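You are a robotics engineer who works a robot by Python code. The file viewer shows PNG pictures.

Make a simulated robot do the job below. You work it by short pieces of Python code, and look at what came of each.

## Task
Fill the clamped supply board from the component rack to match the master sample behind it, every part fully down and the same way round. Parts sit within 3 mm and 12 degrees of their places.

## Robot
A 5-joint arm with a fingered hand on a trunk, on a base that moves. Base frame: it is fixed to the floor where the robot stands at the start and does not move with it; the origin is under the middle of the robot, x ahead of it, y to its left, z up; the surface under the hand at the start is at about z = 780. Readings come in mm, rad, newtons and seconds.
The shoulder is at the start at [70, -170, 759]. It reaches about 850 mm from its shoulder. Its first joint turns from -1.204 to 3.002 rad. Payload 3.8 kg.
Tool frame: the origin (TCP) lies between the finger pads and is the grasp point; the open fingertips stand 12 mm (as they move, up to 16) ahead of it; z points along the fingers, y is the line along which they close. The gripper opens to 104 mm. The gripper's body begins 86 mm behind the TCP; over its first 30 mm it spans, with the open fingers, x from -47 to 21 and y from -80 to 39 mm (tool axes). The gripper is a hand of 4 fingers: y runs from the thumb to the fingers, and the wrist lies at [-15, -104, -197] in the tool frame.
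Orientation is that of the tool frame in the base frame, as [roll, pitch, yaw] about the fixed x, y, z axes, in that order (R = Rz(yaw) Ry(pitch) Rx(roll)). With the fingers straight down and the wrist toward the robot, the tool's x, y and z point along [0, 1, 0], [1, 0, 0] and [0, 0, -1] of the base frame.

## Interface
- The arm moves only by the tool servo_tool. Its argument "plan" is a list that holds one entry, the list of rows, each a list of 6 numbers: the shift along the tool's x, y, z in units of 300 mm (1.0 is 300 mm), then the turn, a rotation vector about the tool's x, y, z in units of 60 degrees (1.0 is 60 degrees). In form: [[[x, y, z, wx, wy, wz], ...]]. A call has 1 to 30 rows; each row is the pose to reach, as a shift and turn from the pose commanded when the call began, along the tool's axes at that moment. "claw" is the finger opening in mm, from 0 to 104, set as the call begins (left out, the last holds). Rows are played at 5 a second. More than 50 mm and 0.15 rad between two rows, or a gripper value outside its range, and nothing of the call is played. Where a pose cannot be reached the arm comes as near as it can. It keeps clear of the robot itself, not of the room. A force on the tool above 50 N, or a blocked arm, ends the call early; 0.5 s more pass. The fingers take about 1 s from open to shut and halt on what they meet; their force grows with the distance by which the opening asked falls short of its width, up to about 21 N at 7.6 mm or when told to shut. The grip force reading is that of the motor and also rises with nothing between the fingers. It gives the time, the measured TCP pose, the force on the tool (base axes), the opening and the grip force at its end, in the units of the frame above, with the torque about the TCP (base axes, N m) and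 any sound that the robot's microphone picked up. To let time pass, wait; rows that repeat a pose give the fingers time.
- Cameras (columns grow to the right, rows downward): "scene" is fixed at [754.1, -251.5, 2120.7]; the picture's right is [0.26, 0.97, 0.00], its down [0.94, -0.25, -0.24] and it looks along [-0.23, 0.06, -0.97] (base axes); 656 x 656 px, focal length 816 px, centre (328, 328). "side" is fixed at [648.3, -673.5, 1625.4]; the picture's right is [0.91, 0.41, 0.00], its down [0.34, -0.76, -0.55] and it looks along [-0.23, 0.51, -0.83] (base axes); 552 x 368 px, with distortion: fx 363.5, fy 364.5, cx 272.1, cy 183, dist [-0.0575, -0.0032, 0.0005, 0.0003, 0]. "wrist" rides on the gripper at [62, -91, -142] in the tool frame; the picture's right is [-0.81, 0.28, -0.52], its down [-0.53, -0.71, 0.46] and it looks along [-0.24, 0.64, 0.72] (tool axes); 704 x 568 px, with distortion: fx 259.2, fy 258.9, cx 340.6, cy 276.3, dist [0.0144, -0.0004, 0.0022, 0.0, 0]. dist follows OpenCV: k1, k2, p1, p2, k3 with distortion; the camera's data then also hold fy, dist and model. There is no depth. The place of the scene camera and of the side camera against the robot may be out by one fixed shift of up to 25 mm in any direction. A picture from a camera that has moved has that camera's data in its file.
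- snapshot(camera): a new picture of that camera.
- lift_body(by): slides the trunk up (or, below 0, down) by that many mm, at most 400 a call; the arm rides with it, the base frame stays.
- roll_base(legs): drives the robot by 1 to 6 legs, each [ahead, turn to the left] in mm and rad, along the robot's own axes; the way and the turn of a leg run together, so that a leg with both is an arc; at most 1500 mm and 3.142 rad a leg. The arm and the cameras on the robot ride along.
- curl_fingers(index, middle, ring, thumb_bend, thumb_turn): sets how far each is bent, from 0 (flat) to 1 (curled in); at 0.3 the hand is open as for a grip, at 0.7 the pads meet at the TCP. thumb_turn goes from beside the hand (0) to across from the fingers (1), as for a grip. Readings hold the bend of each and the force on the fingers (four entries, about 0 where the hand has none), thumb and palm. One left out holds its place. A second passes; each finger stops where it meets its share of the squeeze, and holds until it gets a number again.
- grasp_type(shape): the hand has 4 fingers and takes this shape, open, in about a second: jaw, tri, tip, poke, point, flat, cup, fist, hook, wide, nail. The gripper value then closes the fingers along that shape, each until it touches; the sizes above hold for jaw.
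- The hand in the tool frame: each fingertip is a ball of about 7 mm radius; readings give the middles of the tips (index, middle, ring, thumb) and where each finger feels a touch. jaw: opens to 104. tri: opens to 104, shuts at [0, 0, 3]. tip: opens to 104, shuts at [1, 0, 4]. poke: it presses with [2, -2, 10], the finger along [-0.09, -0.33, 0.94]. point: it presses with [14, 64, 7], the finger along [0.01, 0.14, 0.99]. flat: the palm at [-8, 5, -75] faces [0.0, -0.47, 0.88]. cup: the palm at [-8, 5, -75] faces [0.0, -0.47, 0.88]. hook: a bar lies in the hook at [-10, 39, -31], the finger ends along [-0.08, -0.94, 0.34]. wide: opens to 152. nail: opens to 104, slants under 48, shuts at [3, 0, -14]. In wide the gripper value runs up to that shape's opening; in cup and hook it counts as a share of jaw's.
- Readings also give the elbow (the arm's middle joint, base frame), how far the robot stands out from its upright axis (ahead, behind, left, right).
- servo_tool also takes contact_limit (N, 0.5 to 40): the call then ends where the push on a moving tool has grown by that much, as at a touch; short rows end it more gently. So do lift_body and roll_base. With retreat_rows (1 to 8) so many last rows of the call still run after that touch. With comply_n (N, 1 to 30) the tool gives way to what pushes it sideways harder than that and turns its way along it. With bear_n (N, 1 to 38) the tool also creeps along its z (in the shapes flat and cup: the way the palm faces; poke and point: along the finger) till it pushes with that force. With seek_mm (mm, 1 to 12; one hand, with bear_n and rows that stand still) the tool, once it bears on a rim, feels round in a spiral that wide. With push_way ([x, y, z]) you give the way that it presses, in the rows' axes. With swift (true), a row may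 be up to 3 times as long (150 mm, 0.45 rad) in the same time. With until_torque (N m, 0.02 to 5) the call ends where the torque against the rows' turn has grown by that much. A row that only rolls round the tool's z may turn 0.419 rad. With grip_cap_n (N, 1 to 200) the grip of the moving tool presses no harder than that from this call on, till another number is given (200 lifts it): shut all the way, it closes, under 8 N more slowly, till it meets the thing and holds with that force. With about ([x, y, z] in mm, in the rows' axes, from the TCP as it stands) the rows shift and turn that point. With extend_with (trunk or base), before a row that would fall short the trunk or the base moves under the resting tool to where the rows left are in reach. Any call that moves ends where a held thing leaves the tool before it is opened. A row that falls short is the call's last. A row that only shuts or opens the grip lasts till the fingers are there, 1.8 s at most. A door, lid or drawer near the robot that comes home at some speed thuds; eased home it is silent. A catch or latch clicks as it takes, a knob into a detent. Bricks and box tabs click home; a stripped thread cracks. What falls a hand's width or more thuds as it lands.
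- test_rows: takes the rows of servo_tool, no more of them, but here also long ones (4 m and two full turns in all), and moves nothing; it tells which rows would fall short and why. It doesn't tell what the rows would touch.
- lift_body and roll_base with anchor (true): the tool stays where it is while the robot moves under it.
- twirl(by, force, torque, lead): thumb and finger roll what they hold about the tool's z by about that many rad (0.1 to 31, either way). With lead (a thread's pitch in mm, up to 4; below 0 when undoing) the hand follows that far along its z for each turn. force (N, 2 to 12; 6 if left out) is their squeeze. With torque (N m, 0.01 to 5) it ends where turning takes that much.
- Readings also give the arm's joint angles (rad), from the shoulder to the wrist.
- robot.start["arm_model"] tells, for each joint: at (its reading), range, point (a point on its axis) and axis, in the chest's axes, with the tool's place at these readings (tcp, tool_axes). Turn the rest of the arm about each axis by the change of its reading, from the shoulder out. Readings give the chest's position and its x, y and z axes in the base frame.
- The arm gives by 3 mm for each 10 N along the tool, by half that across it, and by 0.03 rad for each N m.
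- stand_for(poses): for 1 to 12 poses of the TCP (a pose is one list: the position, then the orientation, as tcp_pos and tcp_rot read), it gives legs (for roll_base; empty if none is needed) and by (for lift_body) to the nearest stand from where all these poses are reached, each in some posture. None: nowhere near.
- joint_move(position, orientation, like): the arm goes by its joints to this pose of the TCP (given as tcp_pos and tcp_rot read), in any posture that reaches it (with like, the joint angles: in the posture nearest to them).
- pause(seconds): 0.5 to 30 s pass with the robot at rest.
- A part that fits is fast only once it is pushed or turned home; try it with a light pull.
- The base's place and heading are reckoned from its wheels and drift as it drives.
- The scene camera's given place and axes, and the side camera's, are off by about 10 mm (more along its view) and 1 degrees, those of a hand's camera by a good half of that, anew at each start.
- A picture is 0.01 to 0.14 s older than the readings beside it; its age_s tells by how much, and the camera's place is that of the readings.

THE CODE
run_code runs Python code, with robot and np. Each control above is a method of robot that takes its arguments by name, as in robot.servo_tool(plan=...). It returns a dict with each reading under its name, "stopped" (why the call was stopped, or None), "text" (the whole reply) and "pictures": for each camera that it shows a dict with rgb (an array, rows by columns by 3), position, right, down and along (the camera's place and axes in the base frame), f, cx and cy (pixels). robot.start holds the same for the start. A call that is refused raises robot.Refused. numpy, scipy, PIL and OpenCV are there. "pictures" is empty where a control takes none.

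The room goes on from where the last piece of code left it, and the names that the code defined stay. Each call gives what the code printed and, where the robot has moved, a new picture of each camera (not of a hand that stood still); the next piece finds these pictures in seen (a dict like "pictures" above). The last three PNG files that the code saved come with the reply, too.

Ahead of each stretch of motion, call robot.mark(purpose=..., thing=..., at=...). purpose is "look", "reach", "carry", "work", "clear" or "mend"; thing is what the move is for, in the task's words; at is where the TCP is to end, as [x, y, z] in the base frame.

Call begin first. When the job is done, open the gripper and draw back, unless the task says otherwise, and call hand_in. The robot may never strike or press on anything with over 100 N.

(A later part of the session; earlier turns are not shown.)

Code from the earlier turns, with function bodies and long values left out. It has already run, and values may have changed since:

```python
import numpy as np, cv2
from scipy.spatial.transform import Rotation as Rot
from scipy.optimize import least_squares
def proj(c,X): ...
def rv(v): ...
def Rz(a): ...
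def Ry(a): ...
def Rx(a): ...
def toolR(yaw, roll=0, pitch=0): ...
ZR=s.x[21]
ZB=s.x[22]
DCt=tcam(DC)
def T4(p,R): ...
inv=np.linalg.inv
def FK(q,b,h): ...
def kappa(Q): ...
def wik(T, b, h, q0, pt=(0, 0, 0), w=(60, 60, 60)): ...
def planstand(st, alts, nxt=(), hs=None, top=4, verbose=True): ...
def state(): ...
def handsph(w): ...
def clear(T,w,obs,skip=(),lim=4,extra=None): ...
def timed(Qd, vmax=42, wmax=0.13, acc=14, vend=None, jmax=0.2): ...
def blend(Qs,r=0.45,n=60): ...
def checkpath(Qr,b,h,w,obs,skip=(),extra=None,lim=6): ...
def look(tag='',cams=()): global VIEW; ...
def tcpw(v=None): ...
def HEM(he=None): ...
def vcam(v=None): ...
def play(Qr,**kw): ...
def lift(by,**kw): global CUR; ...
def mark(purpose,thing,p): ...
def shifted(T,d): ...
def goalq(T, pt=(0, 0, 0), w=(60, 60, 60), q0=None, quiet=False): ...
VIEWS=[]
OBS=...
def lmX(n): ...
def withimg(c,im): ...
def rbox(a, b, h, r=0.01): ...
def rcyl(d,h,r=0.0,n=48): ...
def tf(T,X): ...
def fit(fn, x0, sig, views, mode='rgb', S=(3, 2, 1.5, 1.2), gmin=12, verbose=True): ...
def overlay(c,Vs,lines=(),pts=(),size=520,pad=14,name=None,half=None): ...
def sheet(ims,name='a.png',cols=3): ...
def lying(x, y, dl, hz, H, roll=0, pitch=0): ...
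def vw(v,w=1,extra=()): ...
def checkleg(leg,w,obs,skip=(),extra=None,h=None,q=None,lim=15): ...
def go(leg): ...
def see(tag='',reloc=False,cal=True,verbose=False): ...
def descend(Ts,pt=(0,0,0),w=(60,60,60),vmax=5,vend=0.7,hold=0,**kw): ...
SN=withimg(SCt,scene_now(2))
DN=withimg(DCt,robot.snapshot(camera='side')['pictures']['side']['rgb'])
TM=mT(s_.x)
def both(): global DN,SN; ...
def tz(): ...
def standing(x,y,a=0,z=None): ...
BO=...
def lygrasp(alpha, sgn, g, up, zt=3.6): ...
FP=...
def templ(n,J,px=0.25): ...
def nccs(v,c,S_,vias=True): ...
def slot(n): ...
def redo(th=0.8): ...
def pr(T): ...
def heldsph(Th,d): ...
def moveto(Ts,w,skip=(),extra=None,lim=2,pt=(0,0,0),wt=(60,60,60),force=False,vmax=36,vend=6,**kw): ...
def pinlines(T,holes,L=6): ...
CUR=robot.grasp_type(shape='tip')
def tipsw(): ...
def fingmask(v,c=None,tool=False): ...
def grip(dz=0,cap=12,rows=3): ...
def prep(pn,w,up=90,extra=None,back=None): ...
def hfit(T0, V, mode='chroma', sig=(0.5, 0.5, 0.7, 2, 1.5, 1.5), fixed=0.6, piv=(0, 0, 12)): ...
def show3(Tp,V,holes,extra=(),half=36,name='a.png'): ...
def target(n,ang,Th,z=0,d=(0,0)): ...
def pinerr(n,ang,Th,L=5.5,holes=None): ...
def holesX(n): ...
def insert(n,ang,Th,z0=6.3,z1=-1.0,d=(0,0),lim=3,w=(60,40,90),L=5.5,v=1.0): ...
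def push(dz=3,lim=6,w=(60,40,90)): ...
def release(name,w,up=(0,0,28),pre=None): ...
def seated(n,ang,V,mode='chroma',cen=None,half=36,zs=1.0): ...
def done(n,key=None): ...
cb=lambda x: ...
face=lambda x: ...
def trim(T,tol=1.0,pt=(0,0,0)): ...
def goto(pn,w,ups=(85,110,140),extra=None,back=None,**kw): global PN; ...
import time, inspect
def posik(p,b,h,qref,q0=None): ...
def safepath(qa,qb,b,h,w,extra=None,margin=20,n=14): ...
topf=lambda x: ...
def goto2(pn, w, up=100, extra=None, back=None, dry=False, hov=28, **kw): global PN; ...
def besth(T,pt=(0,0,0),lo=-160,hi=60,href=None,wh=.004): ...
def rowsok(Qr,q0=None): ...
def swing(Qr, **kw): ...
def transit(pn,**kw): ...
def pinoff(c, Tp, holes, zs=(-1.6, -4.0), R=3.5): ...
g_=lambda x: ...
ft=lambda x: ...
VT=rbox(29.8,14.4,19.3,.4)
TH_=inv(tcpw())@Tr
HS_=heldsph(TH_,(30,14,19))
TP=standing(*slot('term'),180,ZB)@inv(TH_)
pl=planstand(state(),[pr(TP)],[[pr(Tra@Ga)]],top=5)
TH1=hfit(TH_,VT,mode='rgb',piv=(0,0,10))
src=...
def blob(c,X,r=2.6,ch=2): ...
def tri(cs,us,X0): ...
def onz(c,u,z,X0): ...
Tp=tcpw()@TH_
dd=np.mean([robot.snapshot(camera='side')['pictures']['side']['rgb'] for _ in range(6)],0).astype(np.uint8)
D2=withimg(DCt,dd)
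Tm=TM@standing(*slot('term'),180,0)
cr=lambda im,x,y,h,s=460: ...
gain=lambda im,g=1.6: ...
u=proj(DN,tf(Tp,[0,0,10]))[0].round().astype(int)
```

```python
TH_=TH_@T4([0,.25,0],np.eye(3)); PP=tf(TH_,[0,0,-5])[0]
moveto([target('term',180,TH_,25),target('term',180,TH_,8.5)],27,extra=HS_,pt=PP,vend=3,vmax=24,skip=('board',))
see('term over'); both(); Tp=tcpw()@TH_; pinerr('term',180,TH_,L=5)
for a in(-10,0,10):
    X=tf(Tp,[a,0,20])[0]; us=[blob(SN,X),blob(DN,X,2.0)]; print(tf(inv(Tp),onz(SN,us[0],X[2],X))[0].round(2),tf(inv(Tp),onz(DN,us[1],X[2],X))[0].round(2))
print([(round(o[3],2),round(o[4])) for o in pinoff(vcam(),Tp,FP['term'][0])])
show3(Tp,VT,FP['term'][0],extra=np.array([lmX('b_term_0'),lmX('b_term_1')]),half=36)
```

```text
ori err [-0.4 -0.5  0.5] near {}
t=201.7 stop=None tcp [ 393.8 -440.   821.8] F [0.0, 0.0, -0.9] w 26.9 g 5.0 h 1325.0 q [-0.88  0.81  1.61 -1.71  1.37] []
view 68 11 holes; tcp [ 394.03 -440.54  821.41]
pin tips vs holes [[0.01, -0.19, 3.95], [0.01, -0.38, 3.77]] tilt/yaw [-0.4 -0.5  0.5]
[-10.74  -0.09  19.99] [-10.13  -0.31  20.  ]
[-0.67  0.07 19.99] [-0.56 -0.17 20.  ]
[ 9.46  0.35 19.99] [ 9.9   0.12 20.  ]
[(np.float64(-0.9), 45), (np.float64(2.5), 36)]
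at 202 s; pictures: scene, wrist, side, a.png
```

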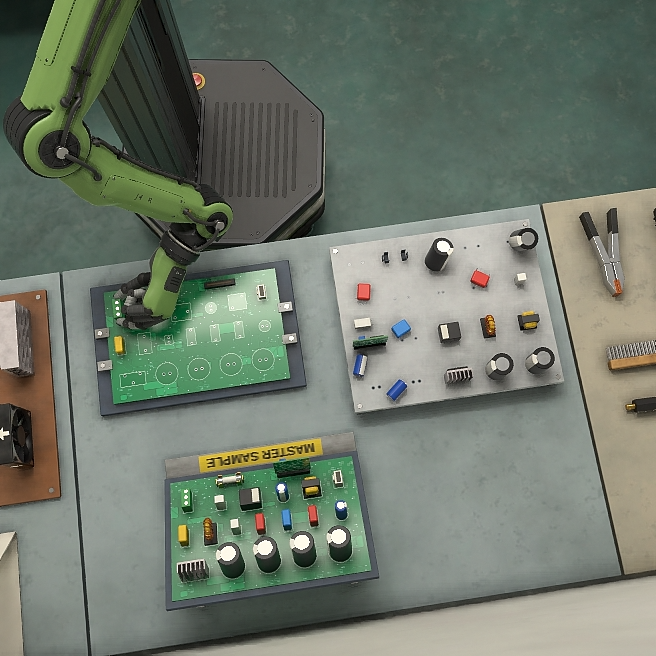

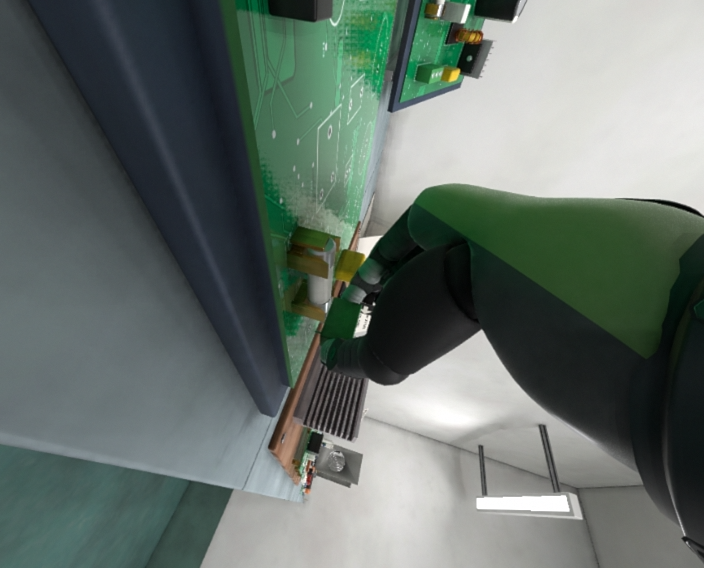

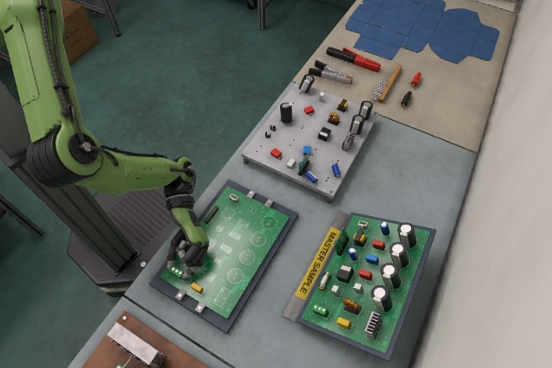

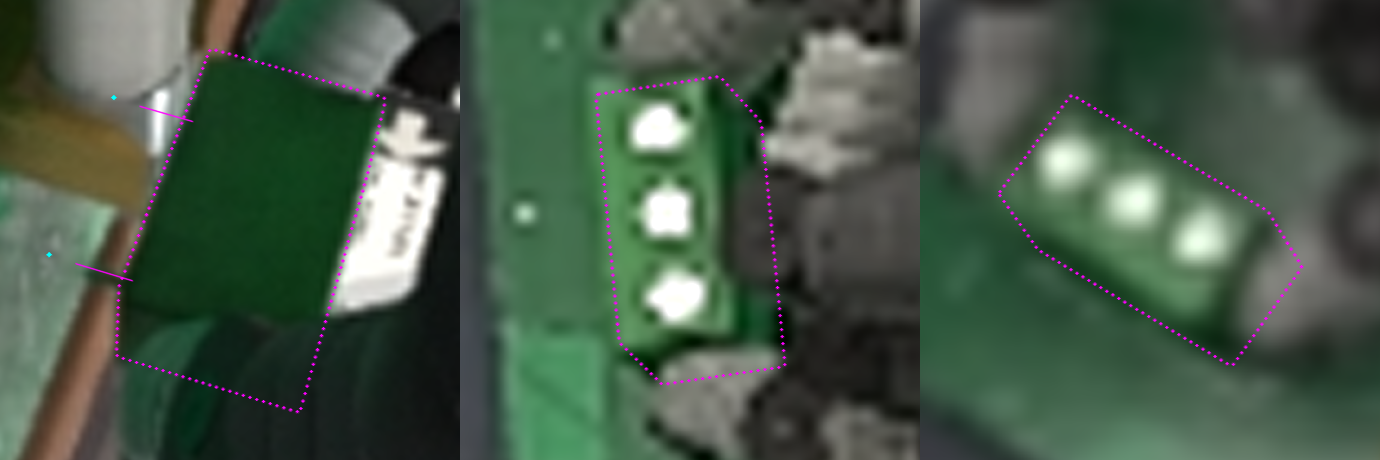

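```python
mark('work','terminal block',target('term',180,TH_,0)[:3,3])
insert('term',180,TH_,z0=6.0,L=5,d=(0.15,0),z1=-2.0,lim=4); see('term in'); TH1=hfit(TH_,VT,mode='rgb',piv=(0,0,10),sig=(.3,.2,.7,1,1,.5)); pinerr('term',180,TH1,L=0); tipsw()
sheet([overlay(c,[tf(standing(*slot('term'),180,ZB),VT)],half=h_,size=460) for c,h_ in((vcam(),36),(SN,16),(DN,12))])
```

```text
t=204.8 stop=None tcp [ 393.7 -440.4  813. ] F [0.4, 1.0, 3.2] w 27.7 g 10.9 h 1325.0 q [-0.85  0.79  1.57 -1.68  1.36] []
  ff [7.5, 0.0, 0.1, 0.1, 7.6, 0.0] tips [-0.1, 20.0, 4.5] [0.1, -20.7, 2.7] touch [[-0.1, 15.9, 4.4], None, None, [-0.2, -14.8, 3.1]] meanF None
view 69 8 holes; tcp [ 394.55 -440.51  811.77]
fit [ 0.19  0.06  0.74 -0.01 -1.17 -0.01] +- [0.15 0.16 0.05 0.55 0.28 0.47] n 76 med 0.11
pin tips vs holes [[-0.09, -0.19, -0.38], [-0.08, -0.15, 0.04]] tilt/yaw [ 0.3  1.2 -0.1]
tips [[414.6, -444.5, 9.4], [373.9, -442.8, 9.9]]
at 205 s; pictures: scene, wrist, side, a.png
```

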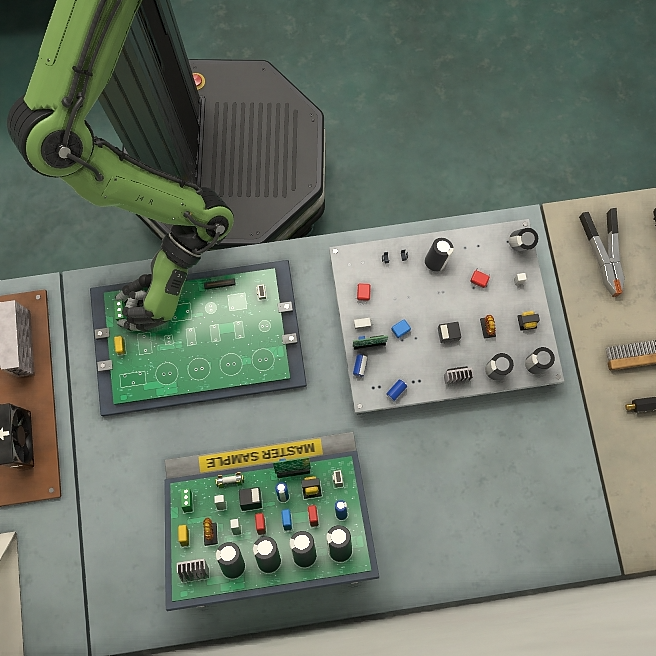

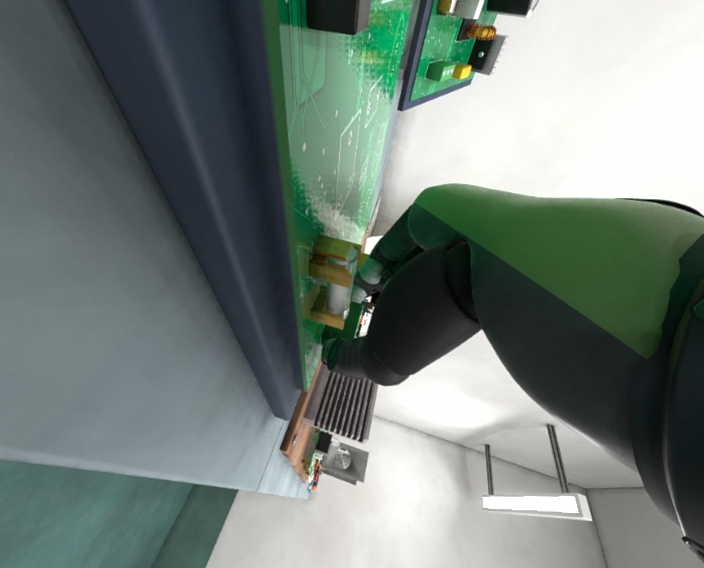

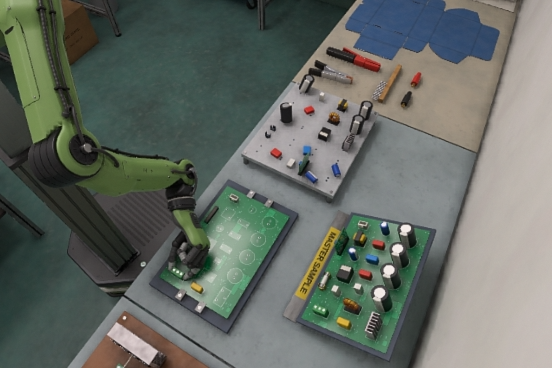

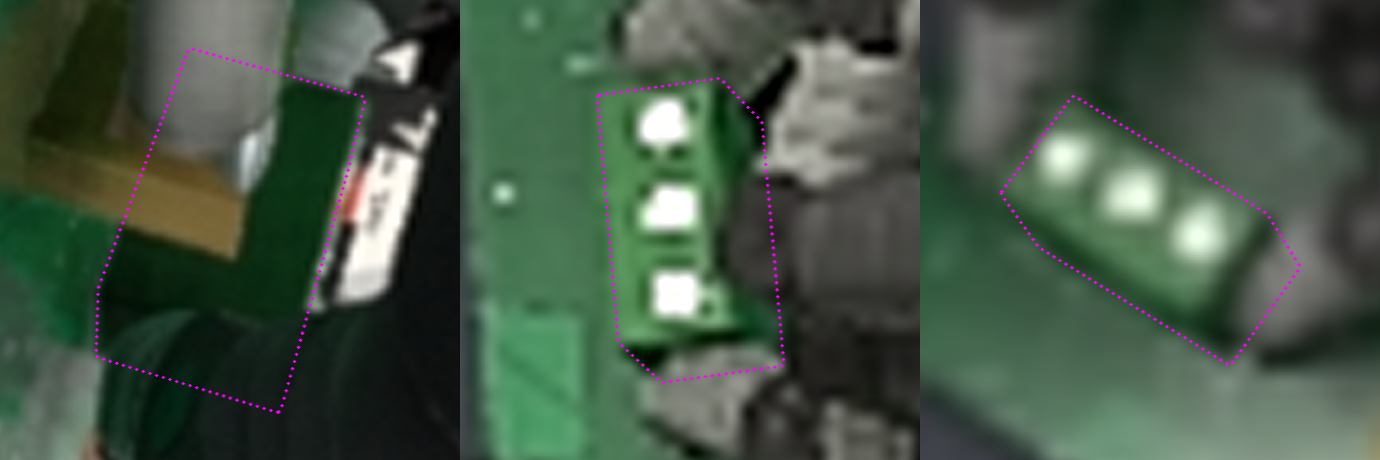

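```python
print(clear(tcpw(),36,OBS,lim=6,skip=('board',)))
release('terminal block',36,up=(0,0,40),pre=1.2); done('term'); seated('term',180,VT,mode='rgb',half=36)
```

```text
[(np.float64(3.7), 'thumb', 'fuseB')]
t=207.1 stop=None tcp [ 393.9 -440.8  853.8] F [-0.7, 0.2, -0.5] w 36.6 g 0.0 h 1325.0 q [-0.96  0.86  1.72 -1.79  1.42] []
view 70 27 holes; tcp [ 394.58 -440.28  853.3 ]
fit [-0.05 -0.09  0.42 -0.63 -0.07 -0.11] +- [0.24 0.41 0.11 0.58 0.38 1.03] n 136 med 0.11
at 207 s; pictures: scene, wrist, side, a.png
```

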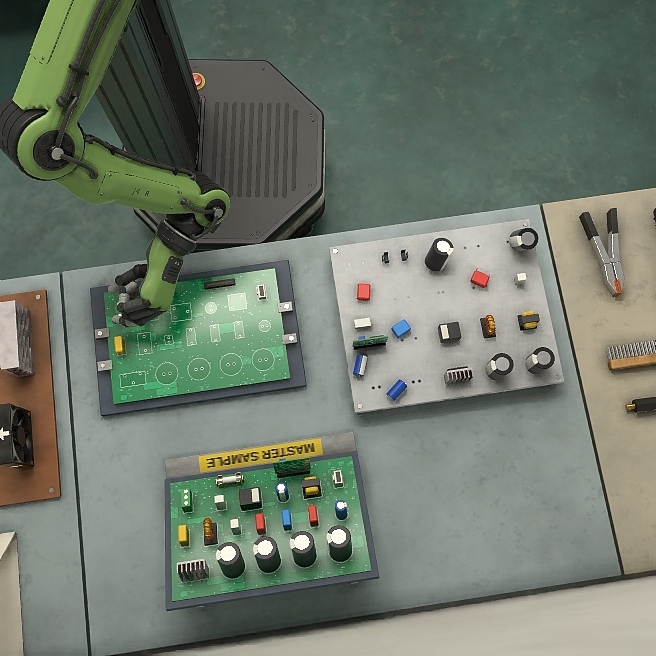

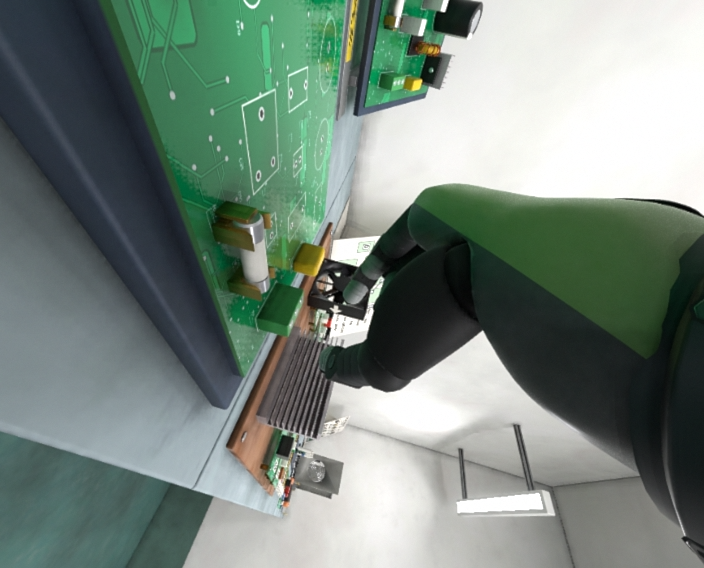

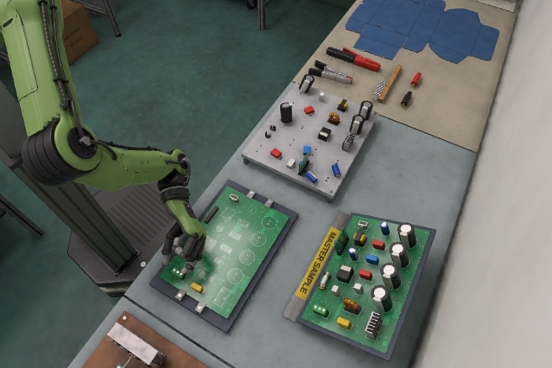

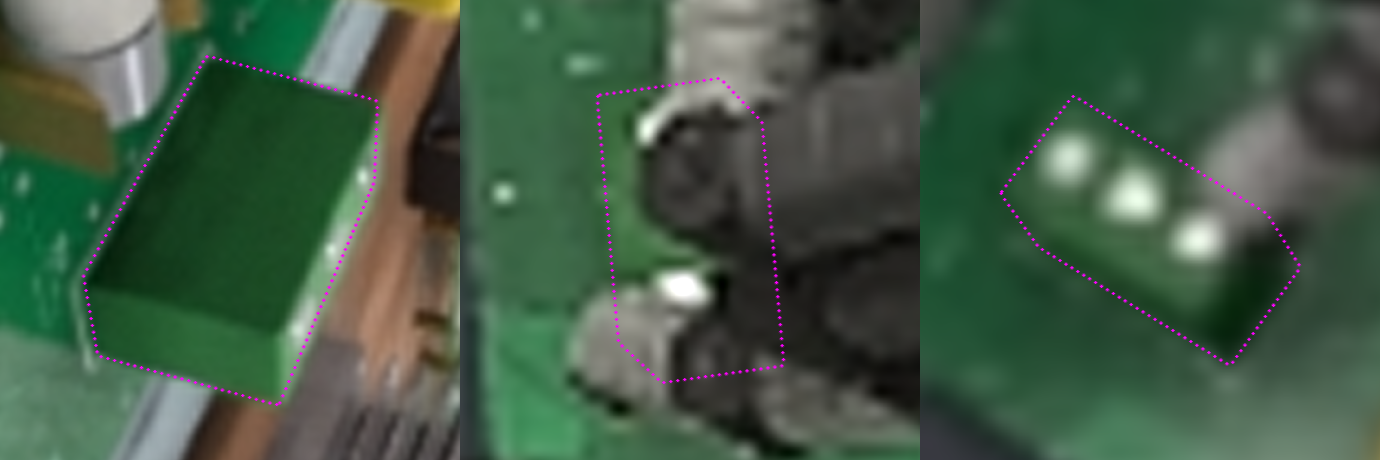

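```python
def fm(c,skip=('nails','thumb','index'),pl=('rack','board')): return [(float(a),b,n) for a,b,n in c if not(b in skip and n in pl)]
Tra=lying(427,-43.1,-101.2,6.5,20.5)
for al in (30,35,40,45,50,55):
    G=lygrasp(al,1,12,2.8)
    print(al,'pick',fm(clear(Tra@G,35,OBS,skip=('redA',),lim=14)),'\n    red1',fm(clear(standing(*slot('red1'),0,ZB)@G,35,OBS,lim=14)),'red2',fm(clear(standing(*slot('red2'),0,ZB)@G,35,OBS,lim=14)))
print(OBS['card'],OBS['socket'],BO.keys())
```

```text
30 pick [(7.5, 'index', 'whL')] 
    red1 [(-1.5, 'palm', 'B_yel'), (-1.1, 'ring', 'board'), (11.0, 'middle', 'board')] red2 [(-1.1, 'ring', 'board'), (11.0, 'middle', 'board')]
35 pick [(7.0, 'index', 'whL')] 
    red1 [(3.1, 'ring', 'board'), (7.7, 'palm', 'B_yel'), (13.8, 'middle', 'board')] red2 [(3.1, 'ring', 'board'), (13.8, 'middle', 'board')]
40 pick [(6.4, 'index', 'whL')] 
    red1 [(7.2, 'ring', 'board')] red2 [(7.2, 'ring', 'board')]
45 pick [(6.0, 'index', 'whL'), (8.3, 'cam', 'capD'), (13.3, 'thumb', 'rclip1')] 
    red1 [(11.4, 'ring', 'board')] red2 [(11.4, 'ring', 'board')]
50 pick [(5.6, 'index', 'whL'), (8.3, 'cam', 'capD'), (11.6, 'thumb', 'rclip1')] 
    red1 [] red2 []
55 pick [(5.4, 'index', 'whL'), (6.2, 'palm', 'capD'), (9.1, 'cam', 'capD'), (10.1, 'thumb', 'rclip1')] 
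    red1 [] red2 []
('b', array([[  1.   ,  -0.   ,   0.   , 513.   ],
       [  0.   ,   1.   ,   0.   , -47.   ],
       [  0.   ,   0.   ,   1.   , 826.782],
       [  0.   ,   0.   ,   0.   ,   1.   ]]), array([14., 56., 42.])) ('b', array([[   1.   ,   -0.   ,    0.   ,  368.   ],
       [   0.   ,    1.   ,    0.   , -277.5  ],
       [   0.   ,    0.   ,    1.   ,  801.038],
       [   0.   ,    0.   ,    0.   ,    1.   ]]), array([10., 52., 12.])) dict_keys(['yel', 'red1', 'blue', 'red2', 'term', 'whA', 'whB', 'conn', 'el1', 'el2', 'choke', 'trafo', 'c1', 'c2', 'c3', 'c4', 'relay', 'sink', 'card'])
at 207 s; pictures: none, as the robot has not moved
```

```python
Ga=lygrasp(38,1,12,2.8); TGr=Tra@Ga; print(fm(clear(TGr,35,OBS,skip=('redA',),lim=30)))
P1=[standing(*slot(n),0,ZB)@Ga for n in('red1','red2')]
pl=planstand(state(),[pr(TGr)],[[pr(T) for T in P1]],top=5)
for pn in pl[:3]:
    print('--'); planstand(pn['st'],[pr(T) for T in P1],top=3)
```

```text
[(6.6, 'index', 'whL'), (15.8, 'thumb', 'rclip1'), (16.9, 'nails', 'whL'), (17.9, 'cam', 'capD'), (24.1, 'index', 'card'), (26.0, 'index', 'blue'), (26.7, 'middle', 'whL')]
c=4.75 alt0 leg -0,7.5 base -149,-286,89 h 1325 q [ 0.1   0.73  1.18 -1.89  1.2 ] k 2.4 kz 1.2 e 0.00
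c=5.07 alt0 leg 0,10.0 base -149,-286,91 h 1365 q [ 0.1   0.71  1.02 -1.75  1.24] k 2.5 kz 1.5 e 0.00
c=5.40 alt0 leg 57,8.0 base -144,-229,89 h 1405 q [-0.01  0.67  1.04 -1.66  1.3 ] k 2.3 kz 1.6 e 0.00
c=5.93 alt0 leg 125,-0.0 base -130,-162,81 h 1365 q [-0.16  0.69  1.42 -1.84  1.28] k 2.2 kz 1.5 e 0.00
c=6.27 alt0 leg -100,15.9 base -151,-385,97 h 1285 q [ 0.3   0.8   0.93 -1.88  1.15] k 3.0 kz 1.1 e 0.00
--
c=2.21 alt1 leg -271,-19.8 base -202,-550,69 h 1325 q [-0.08  0.66  1.15 -0.15  1.92] k 1.4 kz 0.0 e 0.00
c=2.57 alt0 leg -360,-17.9 base -213,-638,71 h 1325 q [-0.07  0.69  1.09 -0.12  1.95] k 1.5 kz 0.0 e 0.00
c=2.66 alt1 leg -115,-30.1 base -181,-395,59 h 1325 q [-0.32  0.74  1.31 -0.02  1.96] k 2.0 kz 0.7 e 0.00
--
c=2.33 alt1 leg -211,-25.8 base -192,-491,65 h 1365 q [-0.1   0.61  1.04  0.02  1.85] k 1.6 kz 0.3 e 0.00
c=2.63 alt0 leg -295,-24.1 base -204,-574,67 h 1365 q [-0.09  0.64  0.97  0.05  1.88] k 1.7 kz 0.4 e 0.00
c=2.87 alt1 leg -251,-24.0 base -196,-530,67 h 1325 q [-0.12  0.66  1.19 -0.15  1.91] k 1.5 kz 0.0 e 0.00
--
c=2.75 alt1 leg -178,-25.8 base -186,-400,63 h 1405 q [-0.15  0.61  0.82  0.29  1.84] k 2.1 kz 1.0 e 0.00
c=3.03 alt1 leg -281,-22.1 base -202,-502,67 h 1365 q [-0.08  0.63  0.98  0.04  1.87] k 1.6 kz 0.4 e 0.00
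c=3.16 alt1 leg -329,-19.9 base -205,-550,69 h 1325 q [-0.08  0.67  1.13 -0.14  1.93] k 1.5 kz 0.0 e 0.00
at 207 s; pictures: none, as the robot has not moved
```

```python
mark('reach','red film capacitor',TGr[:3,3])
goto(pl[1],35,ups=(50,70,90),back=[0,0,10],claw=35)
moveto([shifted(TGr,[0,0,23])],35,pt=(0,0,3.6),skip=('redA',),vend=3); see('redA hover')
src='''
def filmfit(x0,old=(),dims=(25.8,12.6,20.2),hz=6.5):
    V=rbox(*dims,2.5); g=lambda x:lying(x[0],x[1],x[2],hz,dims[2])
    x=fit(lambda x:[tf(g(x),V)],x0,[2,2,4],[(vcam(),fingmask(VIEW),1)]+[vw(VIEWS[i],.5) for i in old],mode='chroma')
    overlay(vcam(),[tf(g(x),V)],lines=pinlines(g(x),FP['yel'][0],5.5),half=40,name='a.png',size=460); print('pins',[(round(o[3],2),round(o[4])) for o in pinoff(vcam(),g(x),FP['yel'][0])])
    return x,g(x)
'''
exec(src); open('lib7.py','a').write(src)
xa,Tra=filmfit([427,-43.1,-101.2],old=(43,64,65))
```

```text
rows 10 dh 40 arm path ({}, (118, 'capD')) min sv 0.4 drive ({}, (107, 'capD'), -149) end [428. -39. 889.] []
t=208.1 stop=None tcp [ 394.3 -440.   892.2] F [0.0, -0.6, -0.3] w 36.6 g 0.1 h 1362.8 q [-0.96  0.87  1.72 -1.8   1.42] []
t=210.7 stop=None tcp [ 462.3 -145.5  888. ] F [0.0, 0.8, -0.3] w 36.6 g 0.2 h 1368.2 q [ 0.07  0.76  1.18 -1.92  1.22] []
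t=211.9 stop=None tcp [430.  -45.8 888.5] F [-0.9, -0.6, -0.5] w 36.6 g 0.1 h 1368.2 q [ 0.06  0.76  1.18 -1.92  1.22] []
base [-150.  -286.3] 90.7
relocate score 8.0/12 shift [ 0.75 -3.25] deg -0.25
view 71 10 holes; tcp [429.5  -41.43 888.02]
stand [-150. -285.] 90.9 planned [-149. -286.] 91.2
residual [ 0.4  0.3 -0. ]
ori err [-1.1 -0.8  0.1] near {}
t=213.2 stop=None tcp [427.1 -38.5 862.6] F [-0.3, -0.1, -1.1] w 36.6 g 0.0 h 1368.2 q [ 0.09  0.73  1.1  -1.83  1.23] []
view 72 9 holes; tcp [427.2  -38.87 862.29]
fit [ 426.71  -42.54 -101.35] +- [0.04 0.03 0.25] n 382 med 0.11
pins [(np.float64(-3.4), 29), (np.float64(-3.4), 24)]
at 213 s; pictures: scene, wrist, side, a.png
```

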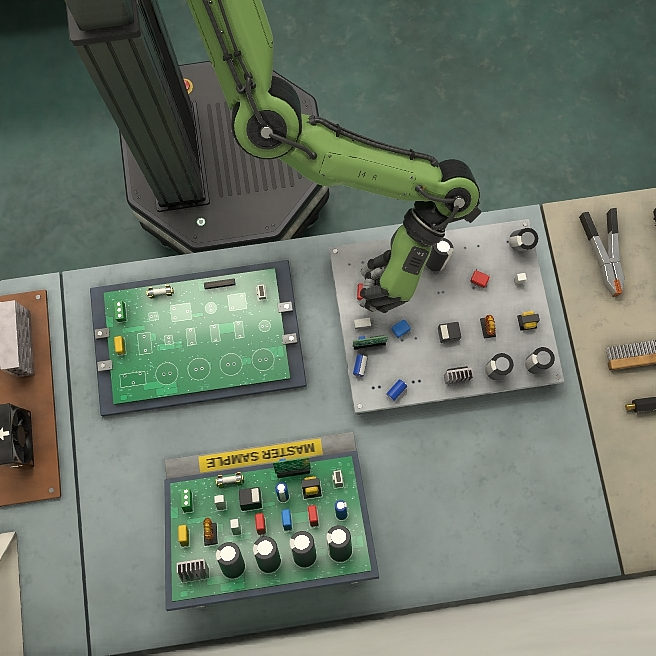

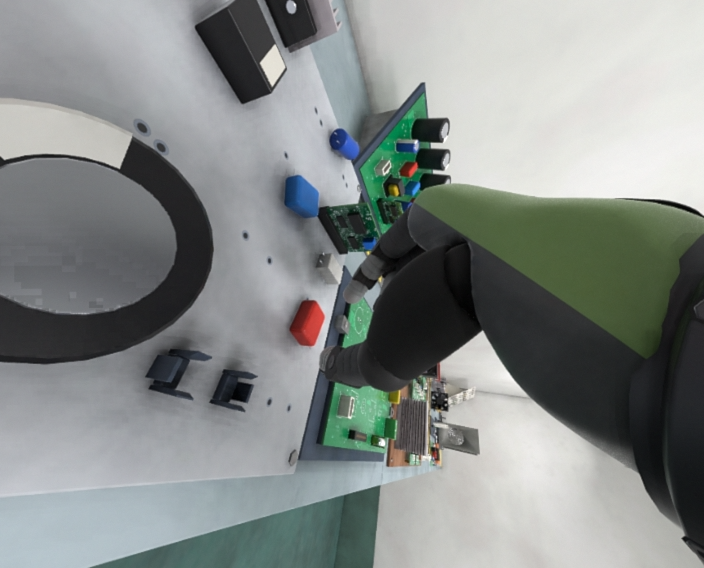

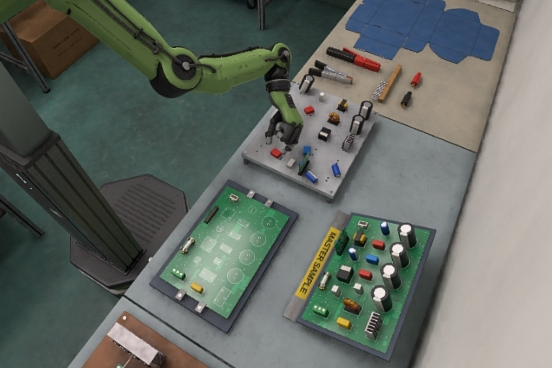

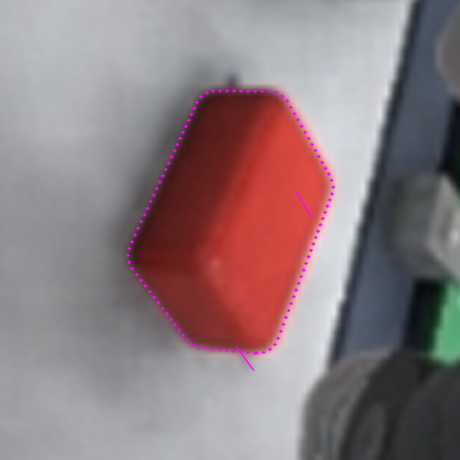

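```python
print(handsph(35)['cam'],OBS['capD'],OBS['capC']); both()
VB=rcyl(35,50,1.0) if 'rcyl' in globals() else None
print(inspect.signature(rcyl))
gC=lambda x:T4([x[0],x[1],ZR+x[2]],rv(np.radians([x[3],x[4],0])))
T0=OBS['capD'][1]; r0=np.degrees(Rot.from_matrix(T0[:3,:3]).as_rotvec()); print(r0)
xd=fit(lambda x:[tf(gC(x),rcyl(35,50,1.0))],[T0[0,3],T0[1,3],T0[2,3]-ZR,r0[0],r0[1]],[3,3,2,5,5],[vw(VIEWS[i]) for i in(55,63,64,65,72)],mode='rgb',S=(5,3,2,1.5))
sheet([overlay(vcam(VIEWS[i]),[tf(gC(xd),rcyl(35,50,1.0))],size=460) for i in(55,65,72)])
TGr=Tra@Ga; cpos=(TGr@HEM())[:3,3]; print(cpos.round(1),'in cap frame',tf(inv(gC(xd)),cpos).round(1))
```

```text
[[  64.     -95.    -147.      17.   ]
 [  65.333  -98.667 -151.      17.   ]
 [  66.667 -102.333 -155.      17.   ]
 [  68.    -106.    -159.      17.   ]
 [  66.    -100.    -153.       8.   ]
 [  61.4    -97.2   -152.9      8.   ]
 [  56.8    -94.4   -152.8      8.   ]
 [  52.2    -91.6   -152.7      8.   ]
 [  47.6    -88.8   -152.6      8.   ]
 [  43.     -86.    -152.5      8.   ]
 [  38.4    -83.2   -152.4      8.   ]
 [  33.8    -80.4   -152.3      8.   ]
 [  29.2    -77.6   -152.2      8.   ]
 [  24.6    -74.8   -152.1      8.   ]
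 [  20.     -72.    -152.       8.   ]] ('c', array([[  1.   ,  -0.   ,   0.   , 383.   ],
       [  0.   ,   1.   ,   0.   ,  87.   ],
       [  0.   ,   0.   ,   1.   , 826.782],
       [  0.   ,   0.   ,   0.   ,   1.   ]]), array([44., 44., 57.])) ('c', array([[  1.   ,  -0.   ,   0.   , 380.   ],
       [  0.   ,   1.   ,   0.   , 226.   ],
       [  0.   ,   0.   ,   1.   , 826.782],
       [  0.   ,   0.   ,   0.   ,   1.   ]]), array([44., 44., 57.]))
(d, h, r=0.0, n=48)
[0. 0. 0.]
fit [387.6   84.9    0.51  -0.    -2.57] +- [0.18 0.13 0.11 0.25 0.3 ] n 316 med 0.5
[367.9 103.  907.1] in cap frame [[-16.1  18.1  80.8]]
at 213 s; pictures: a.png
```

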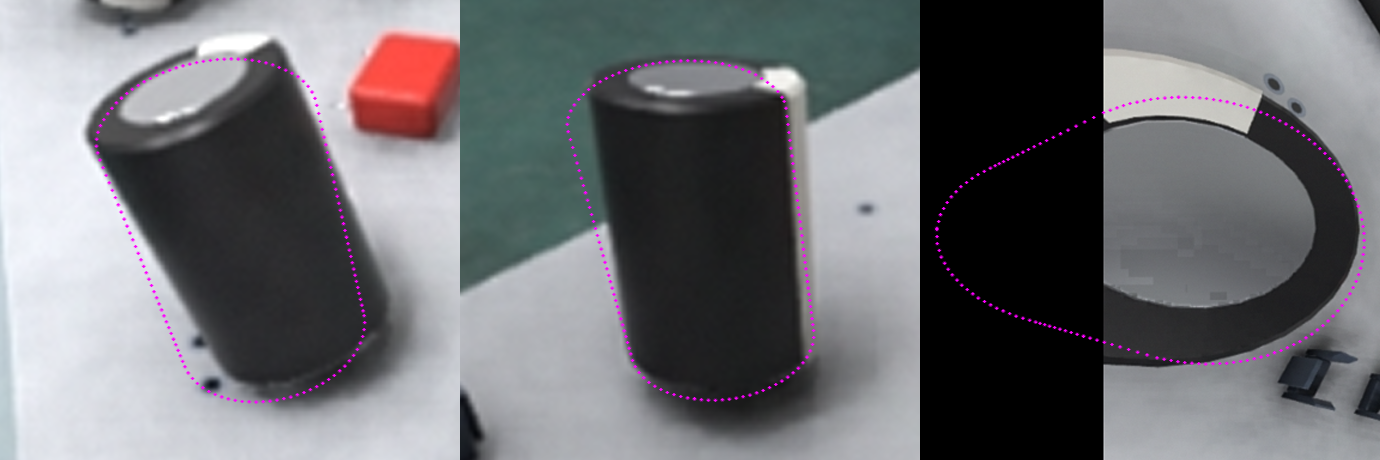

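```python
vs_=[vw(VIEWS[i]) for i in(55,63,64,65,72)]
xd=fit(lambda x:[tf(gC(x),rcyl(35,50,1.0))],[391,84,5,-10,-8],[3,3,2,8,8],vs_,mode='rgb',S=(9,7,5,3,2,1.5))
sheet([overlay(vcam(VIEWS[i]),[tf(gC(xd),rcyl(35,50,1.0))],size=460) for i in(55,65,72)])
Vd=tf(gC(xd),rcyl(35,50,1.0)); print('top',Vd[:,2].max().round(1)); cs=handsph(35)['cam']; C_=tf(TGr,cs[:,:3]); print(min(np.linalg.norm(Vd-c,axis=1).min()-r for c,r in zip(C_,cs[:,3])), C_[:4].round())
```

```text
fit [392.83  77.73   4.32 -10.9  -11.21] +- [0.07 0.09 0.08 0.2  0.15] n 349 med 0.22
top 883.6
28.90582925165281 [[362. 118. 915.]
 [359. 123. 918.]
 [356. 127. 920.]
 [353. 131. 922.]]
at 213 s; pictures: a.png
```

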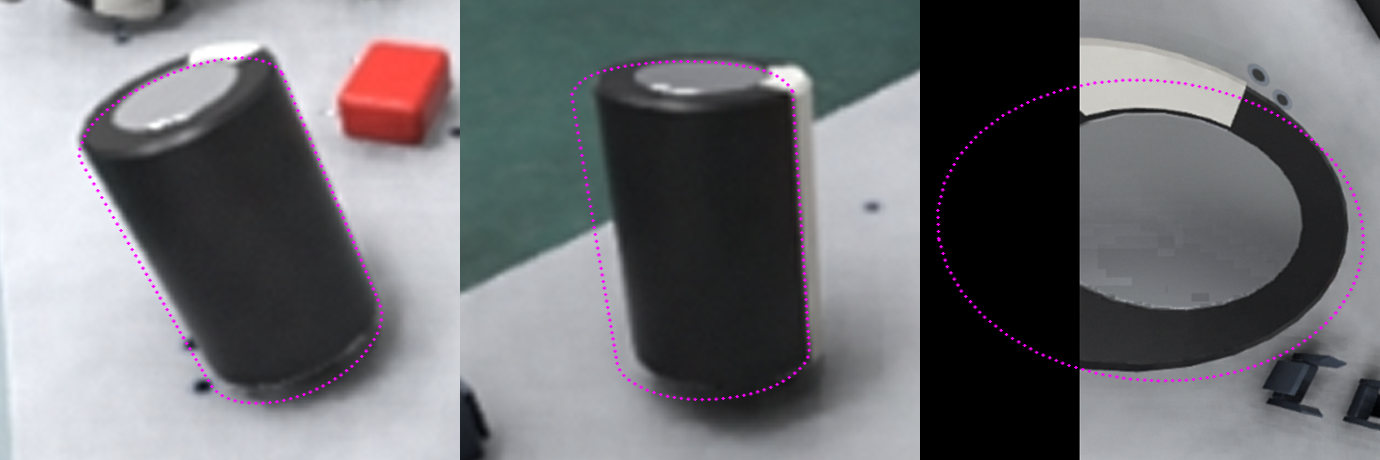

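```python
TGr=Tra@Ga
descend([shifted(TGr,[0,0,12]),TGr],pt=(0,0,3.6),vend=1,contact_limit=3.5)
see('redA pregrasp'); tipsw(); E=inv(Tra)@tcpw(); print(E.round(2)[:3],Ga[:3,3].round(2))
assert np.abs(E[:3,3]-Ga[:3,3]).max()<2
grip(float(np.clip(TGr[2,3]-tcpw()[2,3]-0.3,-1,0.5))); see('redA gripped'); tipsw()
xa,Tr=filmfit(xa); TH_=inv(tcpw())@Tr; print(inv(TH_).round(2)[:3]); HS_=heldsph(TH_,(26,13,21)); OBS.pop('redA',None); VF=rbox(25.8,12.6,20.2,2.5)
P1=[standing(*slot(n),0,ZB)@inv(TH_) for n in('red1','red2')]; print([fm(clear(T,26,OBS,lim=10)) for T in P1])
```

```text
goal err [-0. -0.  0.] deg [ 0.4  0.3 -0. ] q [ 0.11  0.7   1.01 -1.74  1.24]
t=215.2 stop=None tcp [426.6 -38.9 838. ] F [0.5, 0.4, -0.4] w 36.6 g 0.1 h 1368.2 q [ 0.11  0.7   1.02 -1.74  1.24] []
  ff [0.0, 0.0, 0.0, 0.1, 0.0, 0.0] tips [0.5, 24.8, 3.9] [-0.6, -25.9, 3.0] touch None meanF None
view 73 6 holes; tcp [427.54 -38.8  838.35]
tips [[451.5, -45.5, 8.0], [401.7, -36.1, 9.9]]
[[-0.01  1.   -0.    0.08]
 [ 0.61  0.01  0.79 -5.18]
 [ 0.79  0.01 -0.61 13.93]] [ 0.   -5.64 14.22]
t=217.2 stop=None tcp [426.5 -38.9 838.5] F [-0.2, 0.6, 1.4] w 23.8 g 11.4 h 1368.2 q [ 0.11  0.7   1.02 -1.74  1.24] []
  ff [10.8, 0.0, 0.0, 0.0, 10.7, 0.1] tips [1.2, 17.7, 4.1] [0.6, -17.6, 2.8] touch [[0.5, 13.4, 3.7], None, None, [-0.1, -12.3, 2.9]] meanF [-0.22, -0.34, 0.52]
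view 74 6 holes; tcp [427.53 -38.85 838.86]
tips [[444.6, -43.7, 8.0], [410.0, -36.7, 9.7]]
fit [427.68 -42.84 -99.08] +- [0.11 0.24 1.53] n 52 med 0.18
pins [(np.float64(-3.4), 15), (np.float64(2.4), 8)]
[[ 0.02  1.   -0.03 -0.78]
 [ 0.61  0.01  0.79 -5.63]
 [ 0.79 -0.03 -0.61 14.01]]
[[(4.5, 'ring', 'board')], [(4.5, 'ring', 'board')]]
at 217 s; pictures: scene, wrist, side, a.png
```

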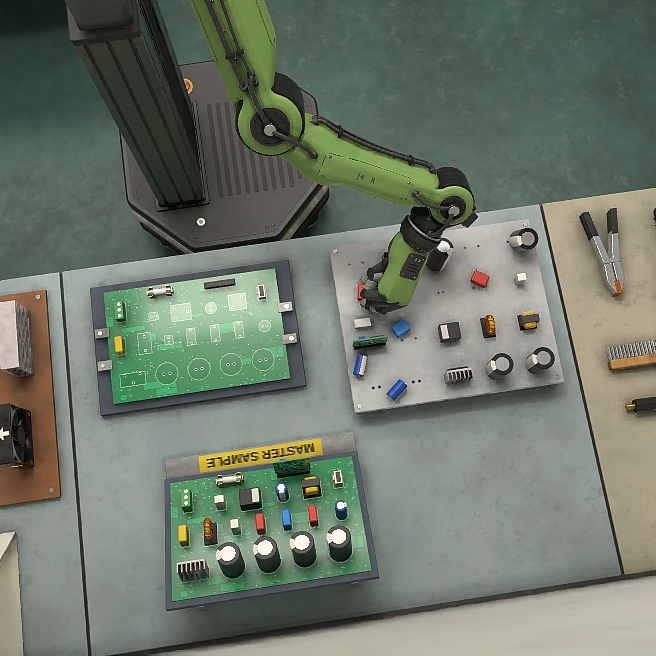

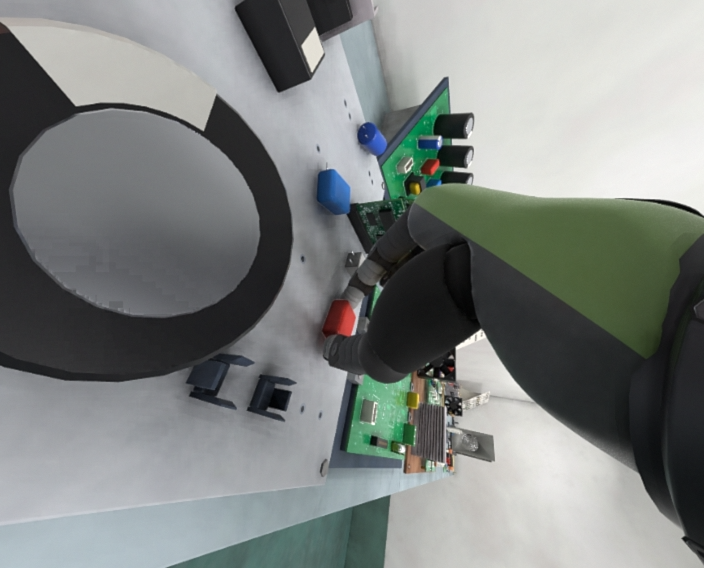

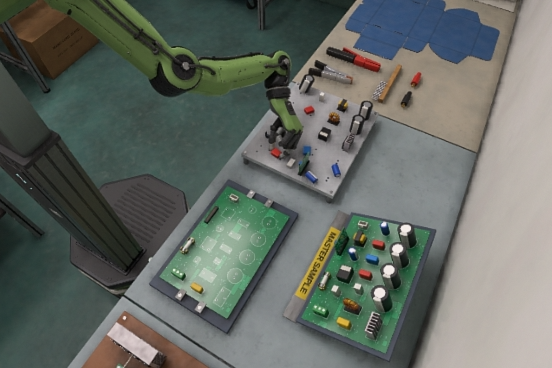

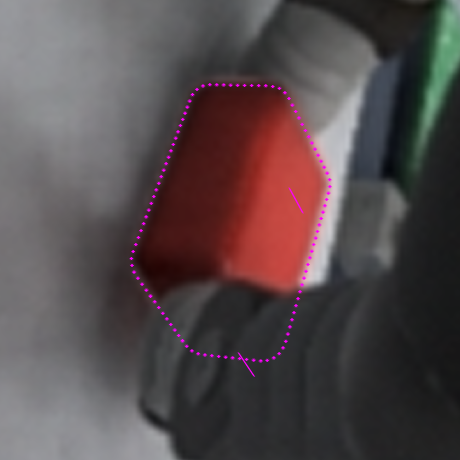

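```python
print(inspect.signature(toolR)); print(toolR(0,0,0).round(2),toolR(0,.3,0).round(2),toolR(0,0,.3).round(2))
xa[2]=-100.6; Tr=lying(*xa,6.5,20.2); TH_=inv(tcpw())@Tr
P1=[standing(*slot(n),0,ZB)@inv(TH_) for n in('red1','red2')]
def vgr(yaw,lean,pitch=0):
    # tool y at heading yaw; lean>0: camera side down; pitch>0: hand leans toward the thumb side (degrees)
    return Rz(np.radians(yaw))@Ry(np.radians(-pitch))@Rx(np.radians(-lean))@np.array([[0,1,0],[1,0,0],[0,0,-1.]])
print(vgr(0,20).round(2),vgr(0,0,20).round(2))
pl=planstand(state(),[pr(T) for T in P1],[[(np.array([513,-47,ZR+36]),vgr(0,l)) for l in(-20,0,20)]],top=5)
```

```text
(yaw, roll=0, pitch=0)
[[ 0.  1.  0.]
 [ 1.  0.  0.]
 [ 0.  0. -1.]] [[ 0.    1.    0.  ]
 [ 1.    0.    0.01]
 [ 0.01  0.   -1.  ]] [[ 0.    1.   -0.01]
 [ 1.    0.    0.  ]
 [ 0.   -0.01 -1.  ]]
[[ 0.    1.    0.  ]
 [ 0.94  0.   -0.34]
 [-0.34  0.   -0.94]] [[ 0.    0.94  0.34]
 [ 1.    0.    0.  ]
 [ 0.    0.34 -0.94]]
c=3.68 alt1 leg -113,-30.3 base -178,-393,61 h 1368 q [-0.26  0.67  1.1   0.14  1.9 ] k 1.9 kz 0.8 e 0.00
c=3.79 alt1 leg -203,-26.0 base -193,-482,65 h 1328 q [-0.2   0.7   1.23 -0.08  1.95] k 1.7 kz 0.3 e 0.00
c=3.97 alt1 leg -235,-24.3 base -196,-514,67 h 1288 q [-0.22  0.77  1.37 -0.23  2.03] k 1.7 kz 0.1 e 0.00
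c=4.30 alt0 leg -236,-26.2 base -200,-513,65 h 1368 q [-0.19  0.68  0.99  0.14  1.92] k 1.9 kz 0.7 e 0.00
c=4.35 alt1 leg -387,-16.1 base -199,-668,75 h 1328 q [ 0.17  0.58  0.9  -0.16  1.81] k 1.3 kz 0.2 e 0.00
at 217 s; pictures: none, as the robot has not moved
```

```python
SL='red2'; mark('carry','red film capacitor',P1[1][:3,3])
goto(pl[0],24,ups=(55,75,100),extra=HS_,back=[0,0,40])
TH1=hfit(TH_,VF); show3(tcpw()@TH1,VF,FP[SL][0],half=36)
```

```text
rows 18 dh 0 arm path ({('ring', 'capD'): (-10.9, 15), ('palm', 'capD'): (0.8, 15)}, (100, 'rclip1')) min sv 0.31 drive ({('ring', 'capD'): -22.8, ('palm', 'capD'): 0.8, ('middle', 'capD'): -13.2, ('index', 'capD'): -21.6, ('thumb', 'capD'): 10.4, ('held', 'capD'): -14.8, ('nails', 'capD'): -21.5, ('held', 'rclip2'): 5.7, ('thumb', 'rclip2'): 17.0, ('nails', 'rclip2'): 16.8, ('held', 'rclip1'): 9.2, ('thumb', 'rclip1'): 17.0, ('nails', 'rclip1'): 16.5}, (100, 'rclip1'), -151) end [ 451. -261.  869.] []
rows 18 dh 0 arm path ({('ring', 'capD'): (4.8, 15)}, (114, 'capD')) min sv 0.28 drive ({('ring', 'capD'): -2.7, ('middle', 'capD'): 6.7, ('index', 'capD'): -4.7, ('held', 'capD'): -14.3, ('nails', 'capD'): -5.8, ('thumb', 'capD'): 11.1}, (119, 'capD'), -151) end [ 451. -261.  889.] []
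rows 18 dh 0 arm path ({}, (113, 'capD')) min sv 0.27 drive ({('held', 'capD'): 10.0, ('nails', 'capD'): 18.4, ('index', 'capD'): 19.7}, (140, 'capD'), -151) end [ 451. -261.  914.] []
Traceback (most recent call last):
  File "code139", line 2, in <module>
    goto(pl[0],24,ups=(55,75,100),extra=HS_,back=[0,0,40])
    ~~~~^^^^^^^^^^^^^^^^^^^^^^^^^^^^^^^^^^^^^^^^^^^^^^^^^^
  File "code88", line 13, in goto
    else: raise Exception('no clear transit')
          ^^^^^^^^^^^^^^^^^^^^^^^^^^^^^^^^^^^
Exception: no clear transit
at 217 s; pictures: none, as the robot has not moved
```

```python
src='''
def goto3(pn,w,up=55,extra=None,rises=(40,55,70,90,110,140),dry=False,**kw):
    # lift, drive, and only then swing the arm
    global PN
    st=state(); s2=pn['st']; dh=s2[3]-st[3]; dh=0 if abs(dh)<3 else dh; h1=st[3]+max(dh,0)
    for r in rises:
        dz=r-max(dh,0); qa=goalq(shifted(tcpw(),[0,0,dz]),quiet=True,w=(30,30,30)) if dz>6 else st[4:]
        c2=checkleg(pn['leg'],w,OBS,extra=extra,h=h1,q=qa,lim=22)
        if not c2[0] and c2[1][0]>15 and c2[2]<25: break
    else: raise Exception('no clear drive '+str(c2))
    print('rise',r,'drive',c2,'hand after drive',FK(qa,s2[:3],h1)[:3,3].round())
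    if dry: return
    PN=pn
    if dh>0: lift(dh); assert not CUR['stopped']
    if dz>6: play(timed(blend([st[4:],qa]),vmax=36),**kw); kw={}; assert not CUR['stopped']
    if abs(pn['leg'][0])>3 or abs(pn['leg'][1])>0.01: go(pn['leg']); assert not CUR['stopped']
    see('driven',reloc=True); finish(pn,w,up,extra,**kw)
def finish(pn,w,up=55,extra=None,**kw):
    st=state(); dh=min(0,pn['st'][3]-st[3]); dh=0 if dh>-8 else dh
    qh=wik(shifted(pn['T'],[0,0,up]),st[:3],st[3]+dh,pn['st'][4:],w=(8,8,8))[0]
    Qr=timed(blend(safepath(st[4:],qh,st[:3],st[3],w,extra)),vmax=46,wmax=.14); c1=checkpath(Qr[1:],st[:3],st[3],w,OBS,extra=extra,lim=10); print('rows',len(Qr),c1,'min sv',kappa(Qr)[2].min().round(2)); assert not c1[0] and c1[1][0]>15
    swing(Qr,**kw)
    if dh: 
        st=state(); assert not clear(FK(st[4:],st[:3],st[3]+dh),w,OBS,lim=10,extra=extra); lift(dh)
    see('arrive',reloc=len(VIEW['obs'])<6); print('stand',state()[:2].round(),np.degrees(state()[2]).round(1),'planned',pn['st'][:2].round(),np.degrees(pn['st'][2]).round(1)); trim(pn['T'])
'''
exec(src); open('lib7.py','a').write(src)
for pn in pl[:3]: goto3(pn,24,extra=HS_,dry=True)
```

```text
rise 40 drive ({}, (102, 'capD'), -151) hand after drive [ 444. -472.  880.]
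rise 40 drive ({}, (102, 'capD'), -151) hand after drive [ 433. -513.  880.]
rise 40 drive ({}, (102, 'capD'), -151) hand after drive [ 430. -527.  880.]
at 217 s; pictures: none, as the robot has not moved
```

```python
s_=open('lib7.py').read(); i=s_.index('def planstand'); j=s_.find('\ndef ',i+5); src=s_[i:j].replace("    if len(nxt):","""    pc_=fkc(st[4:])[0]; p0=FK(st[4:],st[:3],st[3])[:2,3]; cs,sn=np.cos(o[:,2]),np.sin(o[:,2]); pm=o[:,:2]+np.c_[cs*pc_[0]-sn*pc_[1],sn*pc_[0]+cs*pc_[1]]; pt_=np.array([a[0][:2] for a in alts])[o[:,9].astype(int)]
    det=np.linalg.norm(pm-p0,axis=1)+np.linalg.norm(pt_-pm,axis=1)-np.linalg.norm(pt_-p0,axis=1); c=c+det/250
    if len(nxt):""").replace('e {e:.2f}")','e {e:.2f} detour {det[i]:.0f}")')
exec(src); open('lib7.py','a').write('\n'+src+'\n')
pl=planstand(state(),[pr(T) for T in P1],[[(np.array([513,-47,ZR+36]),vgr(0,l)) for l in(-20,0,20)]],top=6)
```

```text
c=5.34 alt1 leg -113,-30.3 base -178,-393,61 h 1368 q [-0.26  0.67  1.1   0.14  1.9 ] k 1.9 kz 0.8 e 0.00 detour 415
c=5.83 alt1 leg -203,-26.0 base -193,-482,65 h 1328 q [-0.2   0.7   1.23 -0.08  1.95] k 1.7 kz 0.3 e 0.00 detour 510
c=5.84 alt0 leg -131,-32.2 base -185,-410,59 h 1368 q [-0.32  0.72  1.03  0.27  1.95] k 2.4 kz 1.3 e 0.00 detour 335
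c=6.04 alt1 leg -157,-25.8 base -183,-437,65 h 1408 q [-0.1   0.58  0.8   0.26  1.82] k 2.0 kz 0.9 e 0.00 detour 419
c=6.07 alt1 leg -235,-24.3 base -196,-514,67 h 1288 q [-0.22  0.77  1.37 -0.23  2.03] k 1.7 kz 0.1 e 0.00 detour 526
c=6.19 alt0 leg -229,-28.1 base -203,-506,63 h 1328 q [-0.27  0.76  1.2   0.02  2.  ] k 2.0 kz 0.7 e 0.00 detour 442
at 217 s; pictures: none, as the robot has not moved
```

```python
def bo(n): ob=BO[n]; T=ob[1].copy(); T[2,3]=ZB; return (ob[0],T,ob[2])
base_={k:v for k,v in OBS.items() if k.startswith(('B_','clamp','socket','fuse','board','rack','table','master','m_'))}
for first in('red1','red2'):
    O=dict(base_,**{'B_'+first:bo(first),'B_card':bo('card')})
    for n,g,w_ in(('whB',17,22),('blue',12,35),('red2' if first=='red1' else 'red1',12,35)):
        print(first,n,[fm(clear(standing(*slot(n),180,ZB)@lygrasp(a,-1,g,2.8),w_,O,lim=12)) for a in(28,35)]); O['B_'+n]=bo(n)
print(BO['card'])
```

```text
red1 whB [[(8.3, 'thumb', 'B_red1'), (10.6, 'index', 'B_red1')], [(10.0, 'thumb', 'B_red1'), (11.8, 'index', 'B_red1')]]
red1 blue [[], []]
red1 red2 [[(-16.4, 'cam', 'rack'), (5.4, 'thumb', 'B_conn')], [(3.5, 'cam', 'rack'), (9.0, 'thumb', 'B_conn')]]
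red2 whB [[], []]
red2 blue [[(8.9, 'middle', 'B_red2'), (11.9, 'thumb', 'B_red2')], []]
red2 red1 [[(8.9, 'middle', 'B_blue'), (11.6, 'cam', 'board'), (11.6, 'thumb', 'B_blue'), (11.8, 'thumb', 'B_red2')], []]
('b', array([[   1.   ,   -0.   ,    0.   ,  368.5  ],
       [   0.   ,    1.   ,    0.   , -277.5  ],
       [   0.   ,    0.   ,    1.   ,  801.038],
       [   0.   ,    0.   ,    0.   ,    1.   ]]), array([14., 56., 42.]))
at 217 s; pictures: none, as the robot has not moved
```

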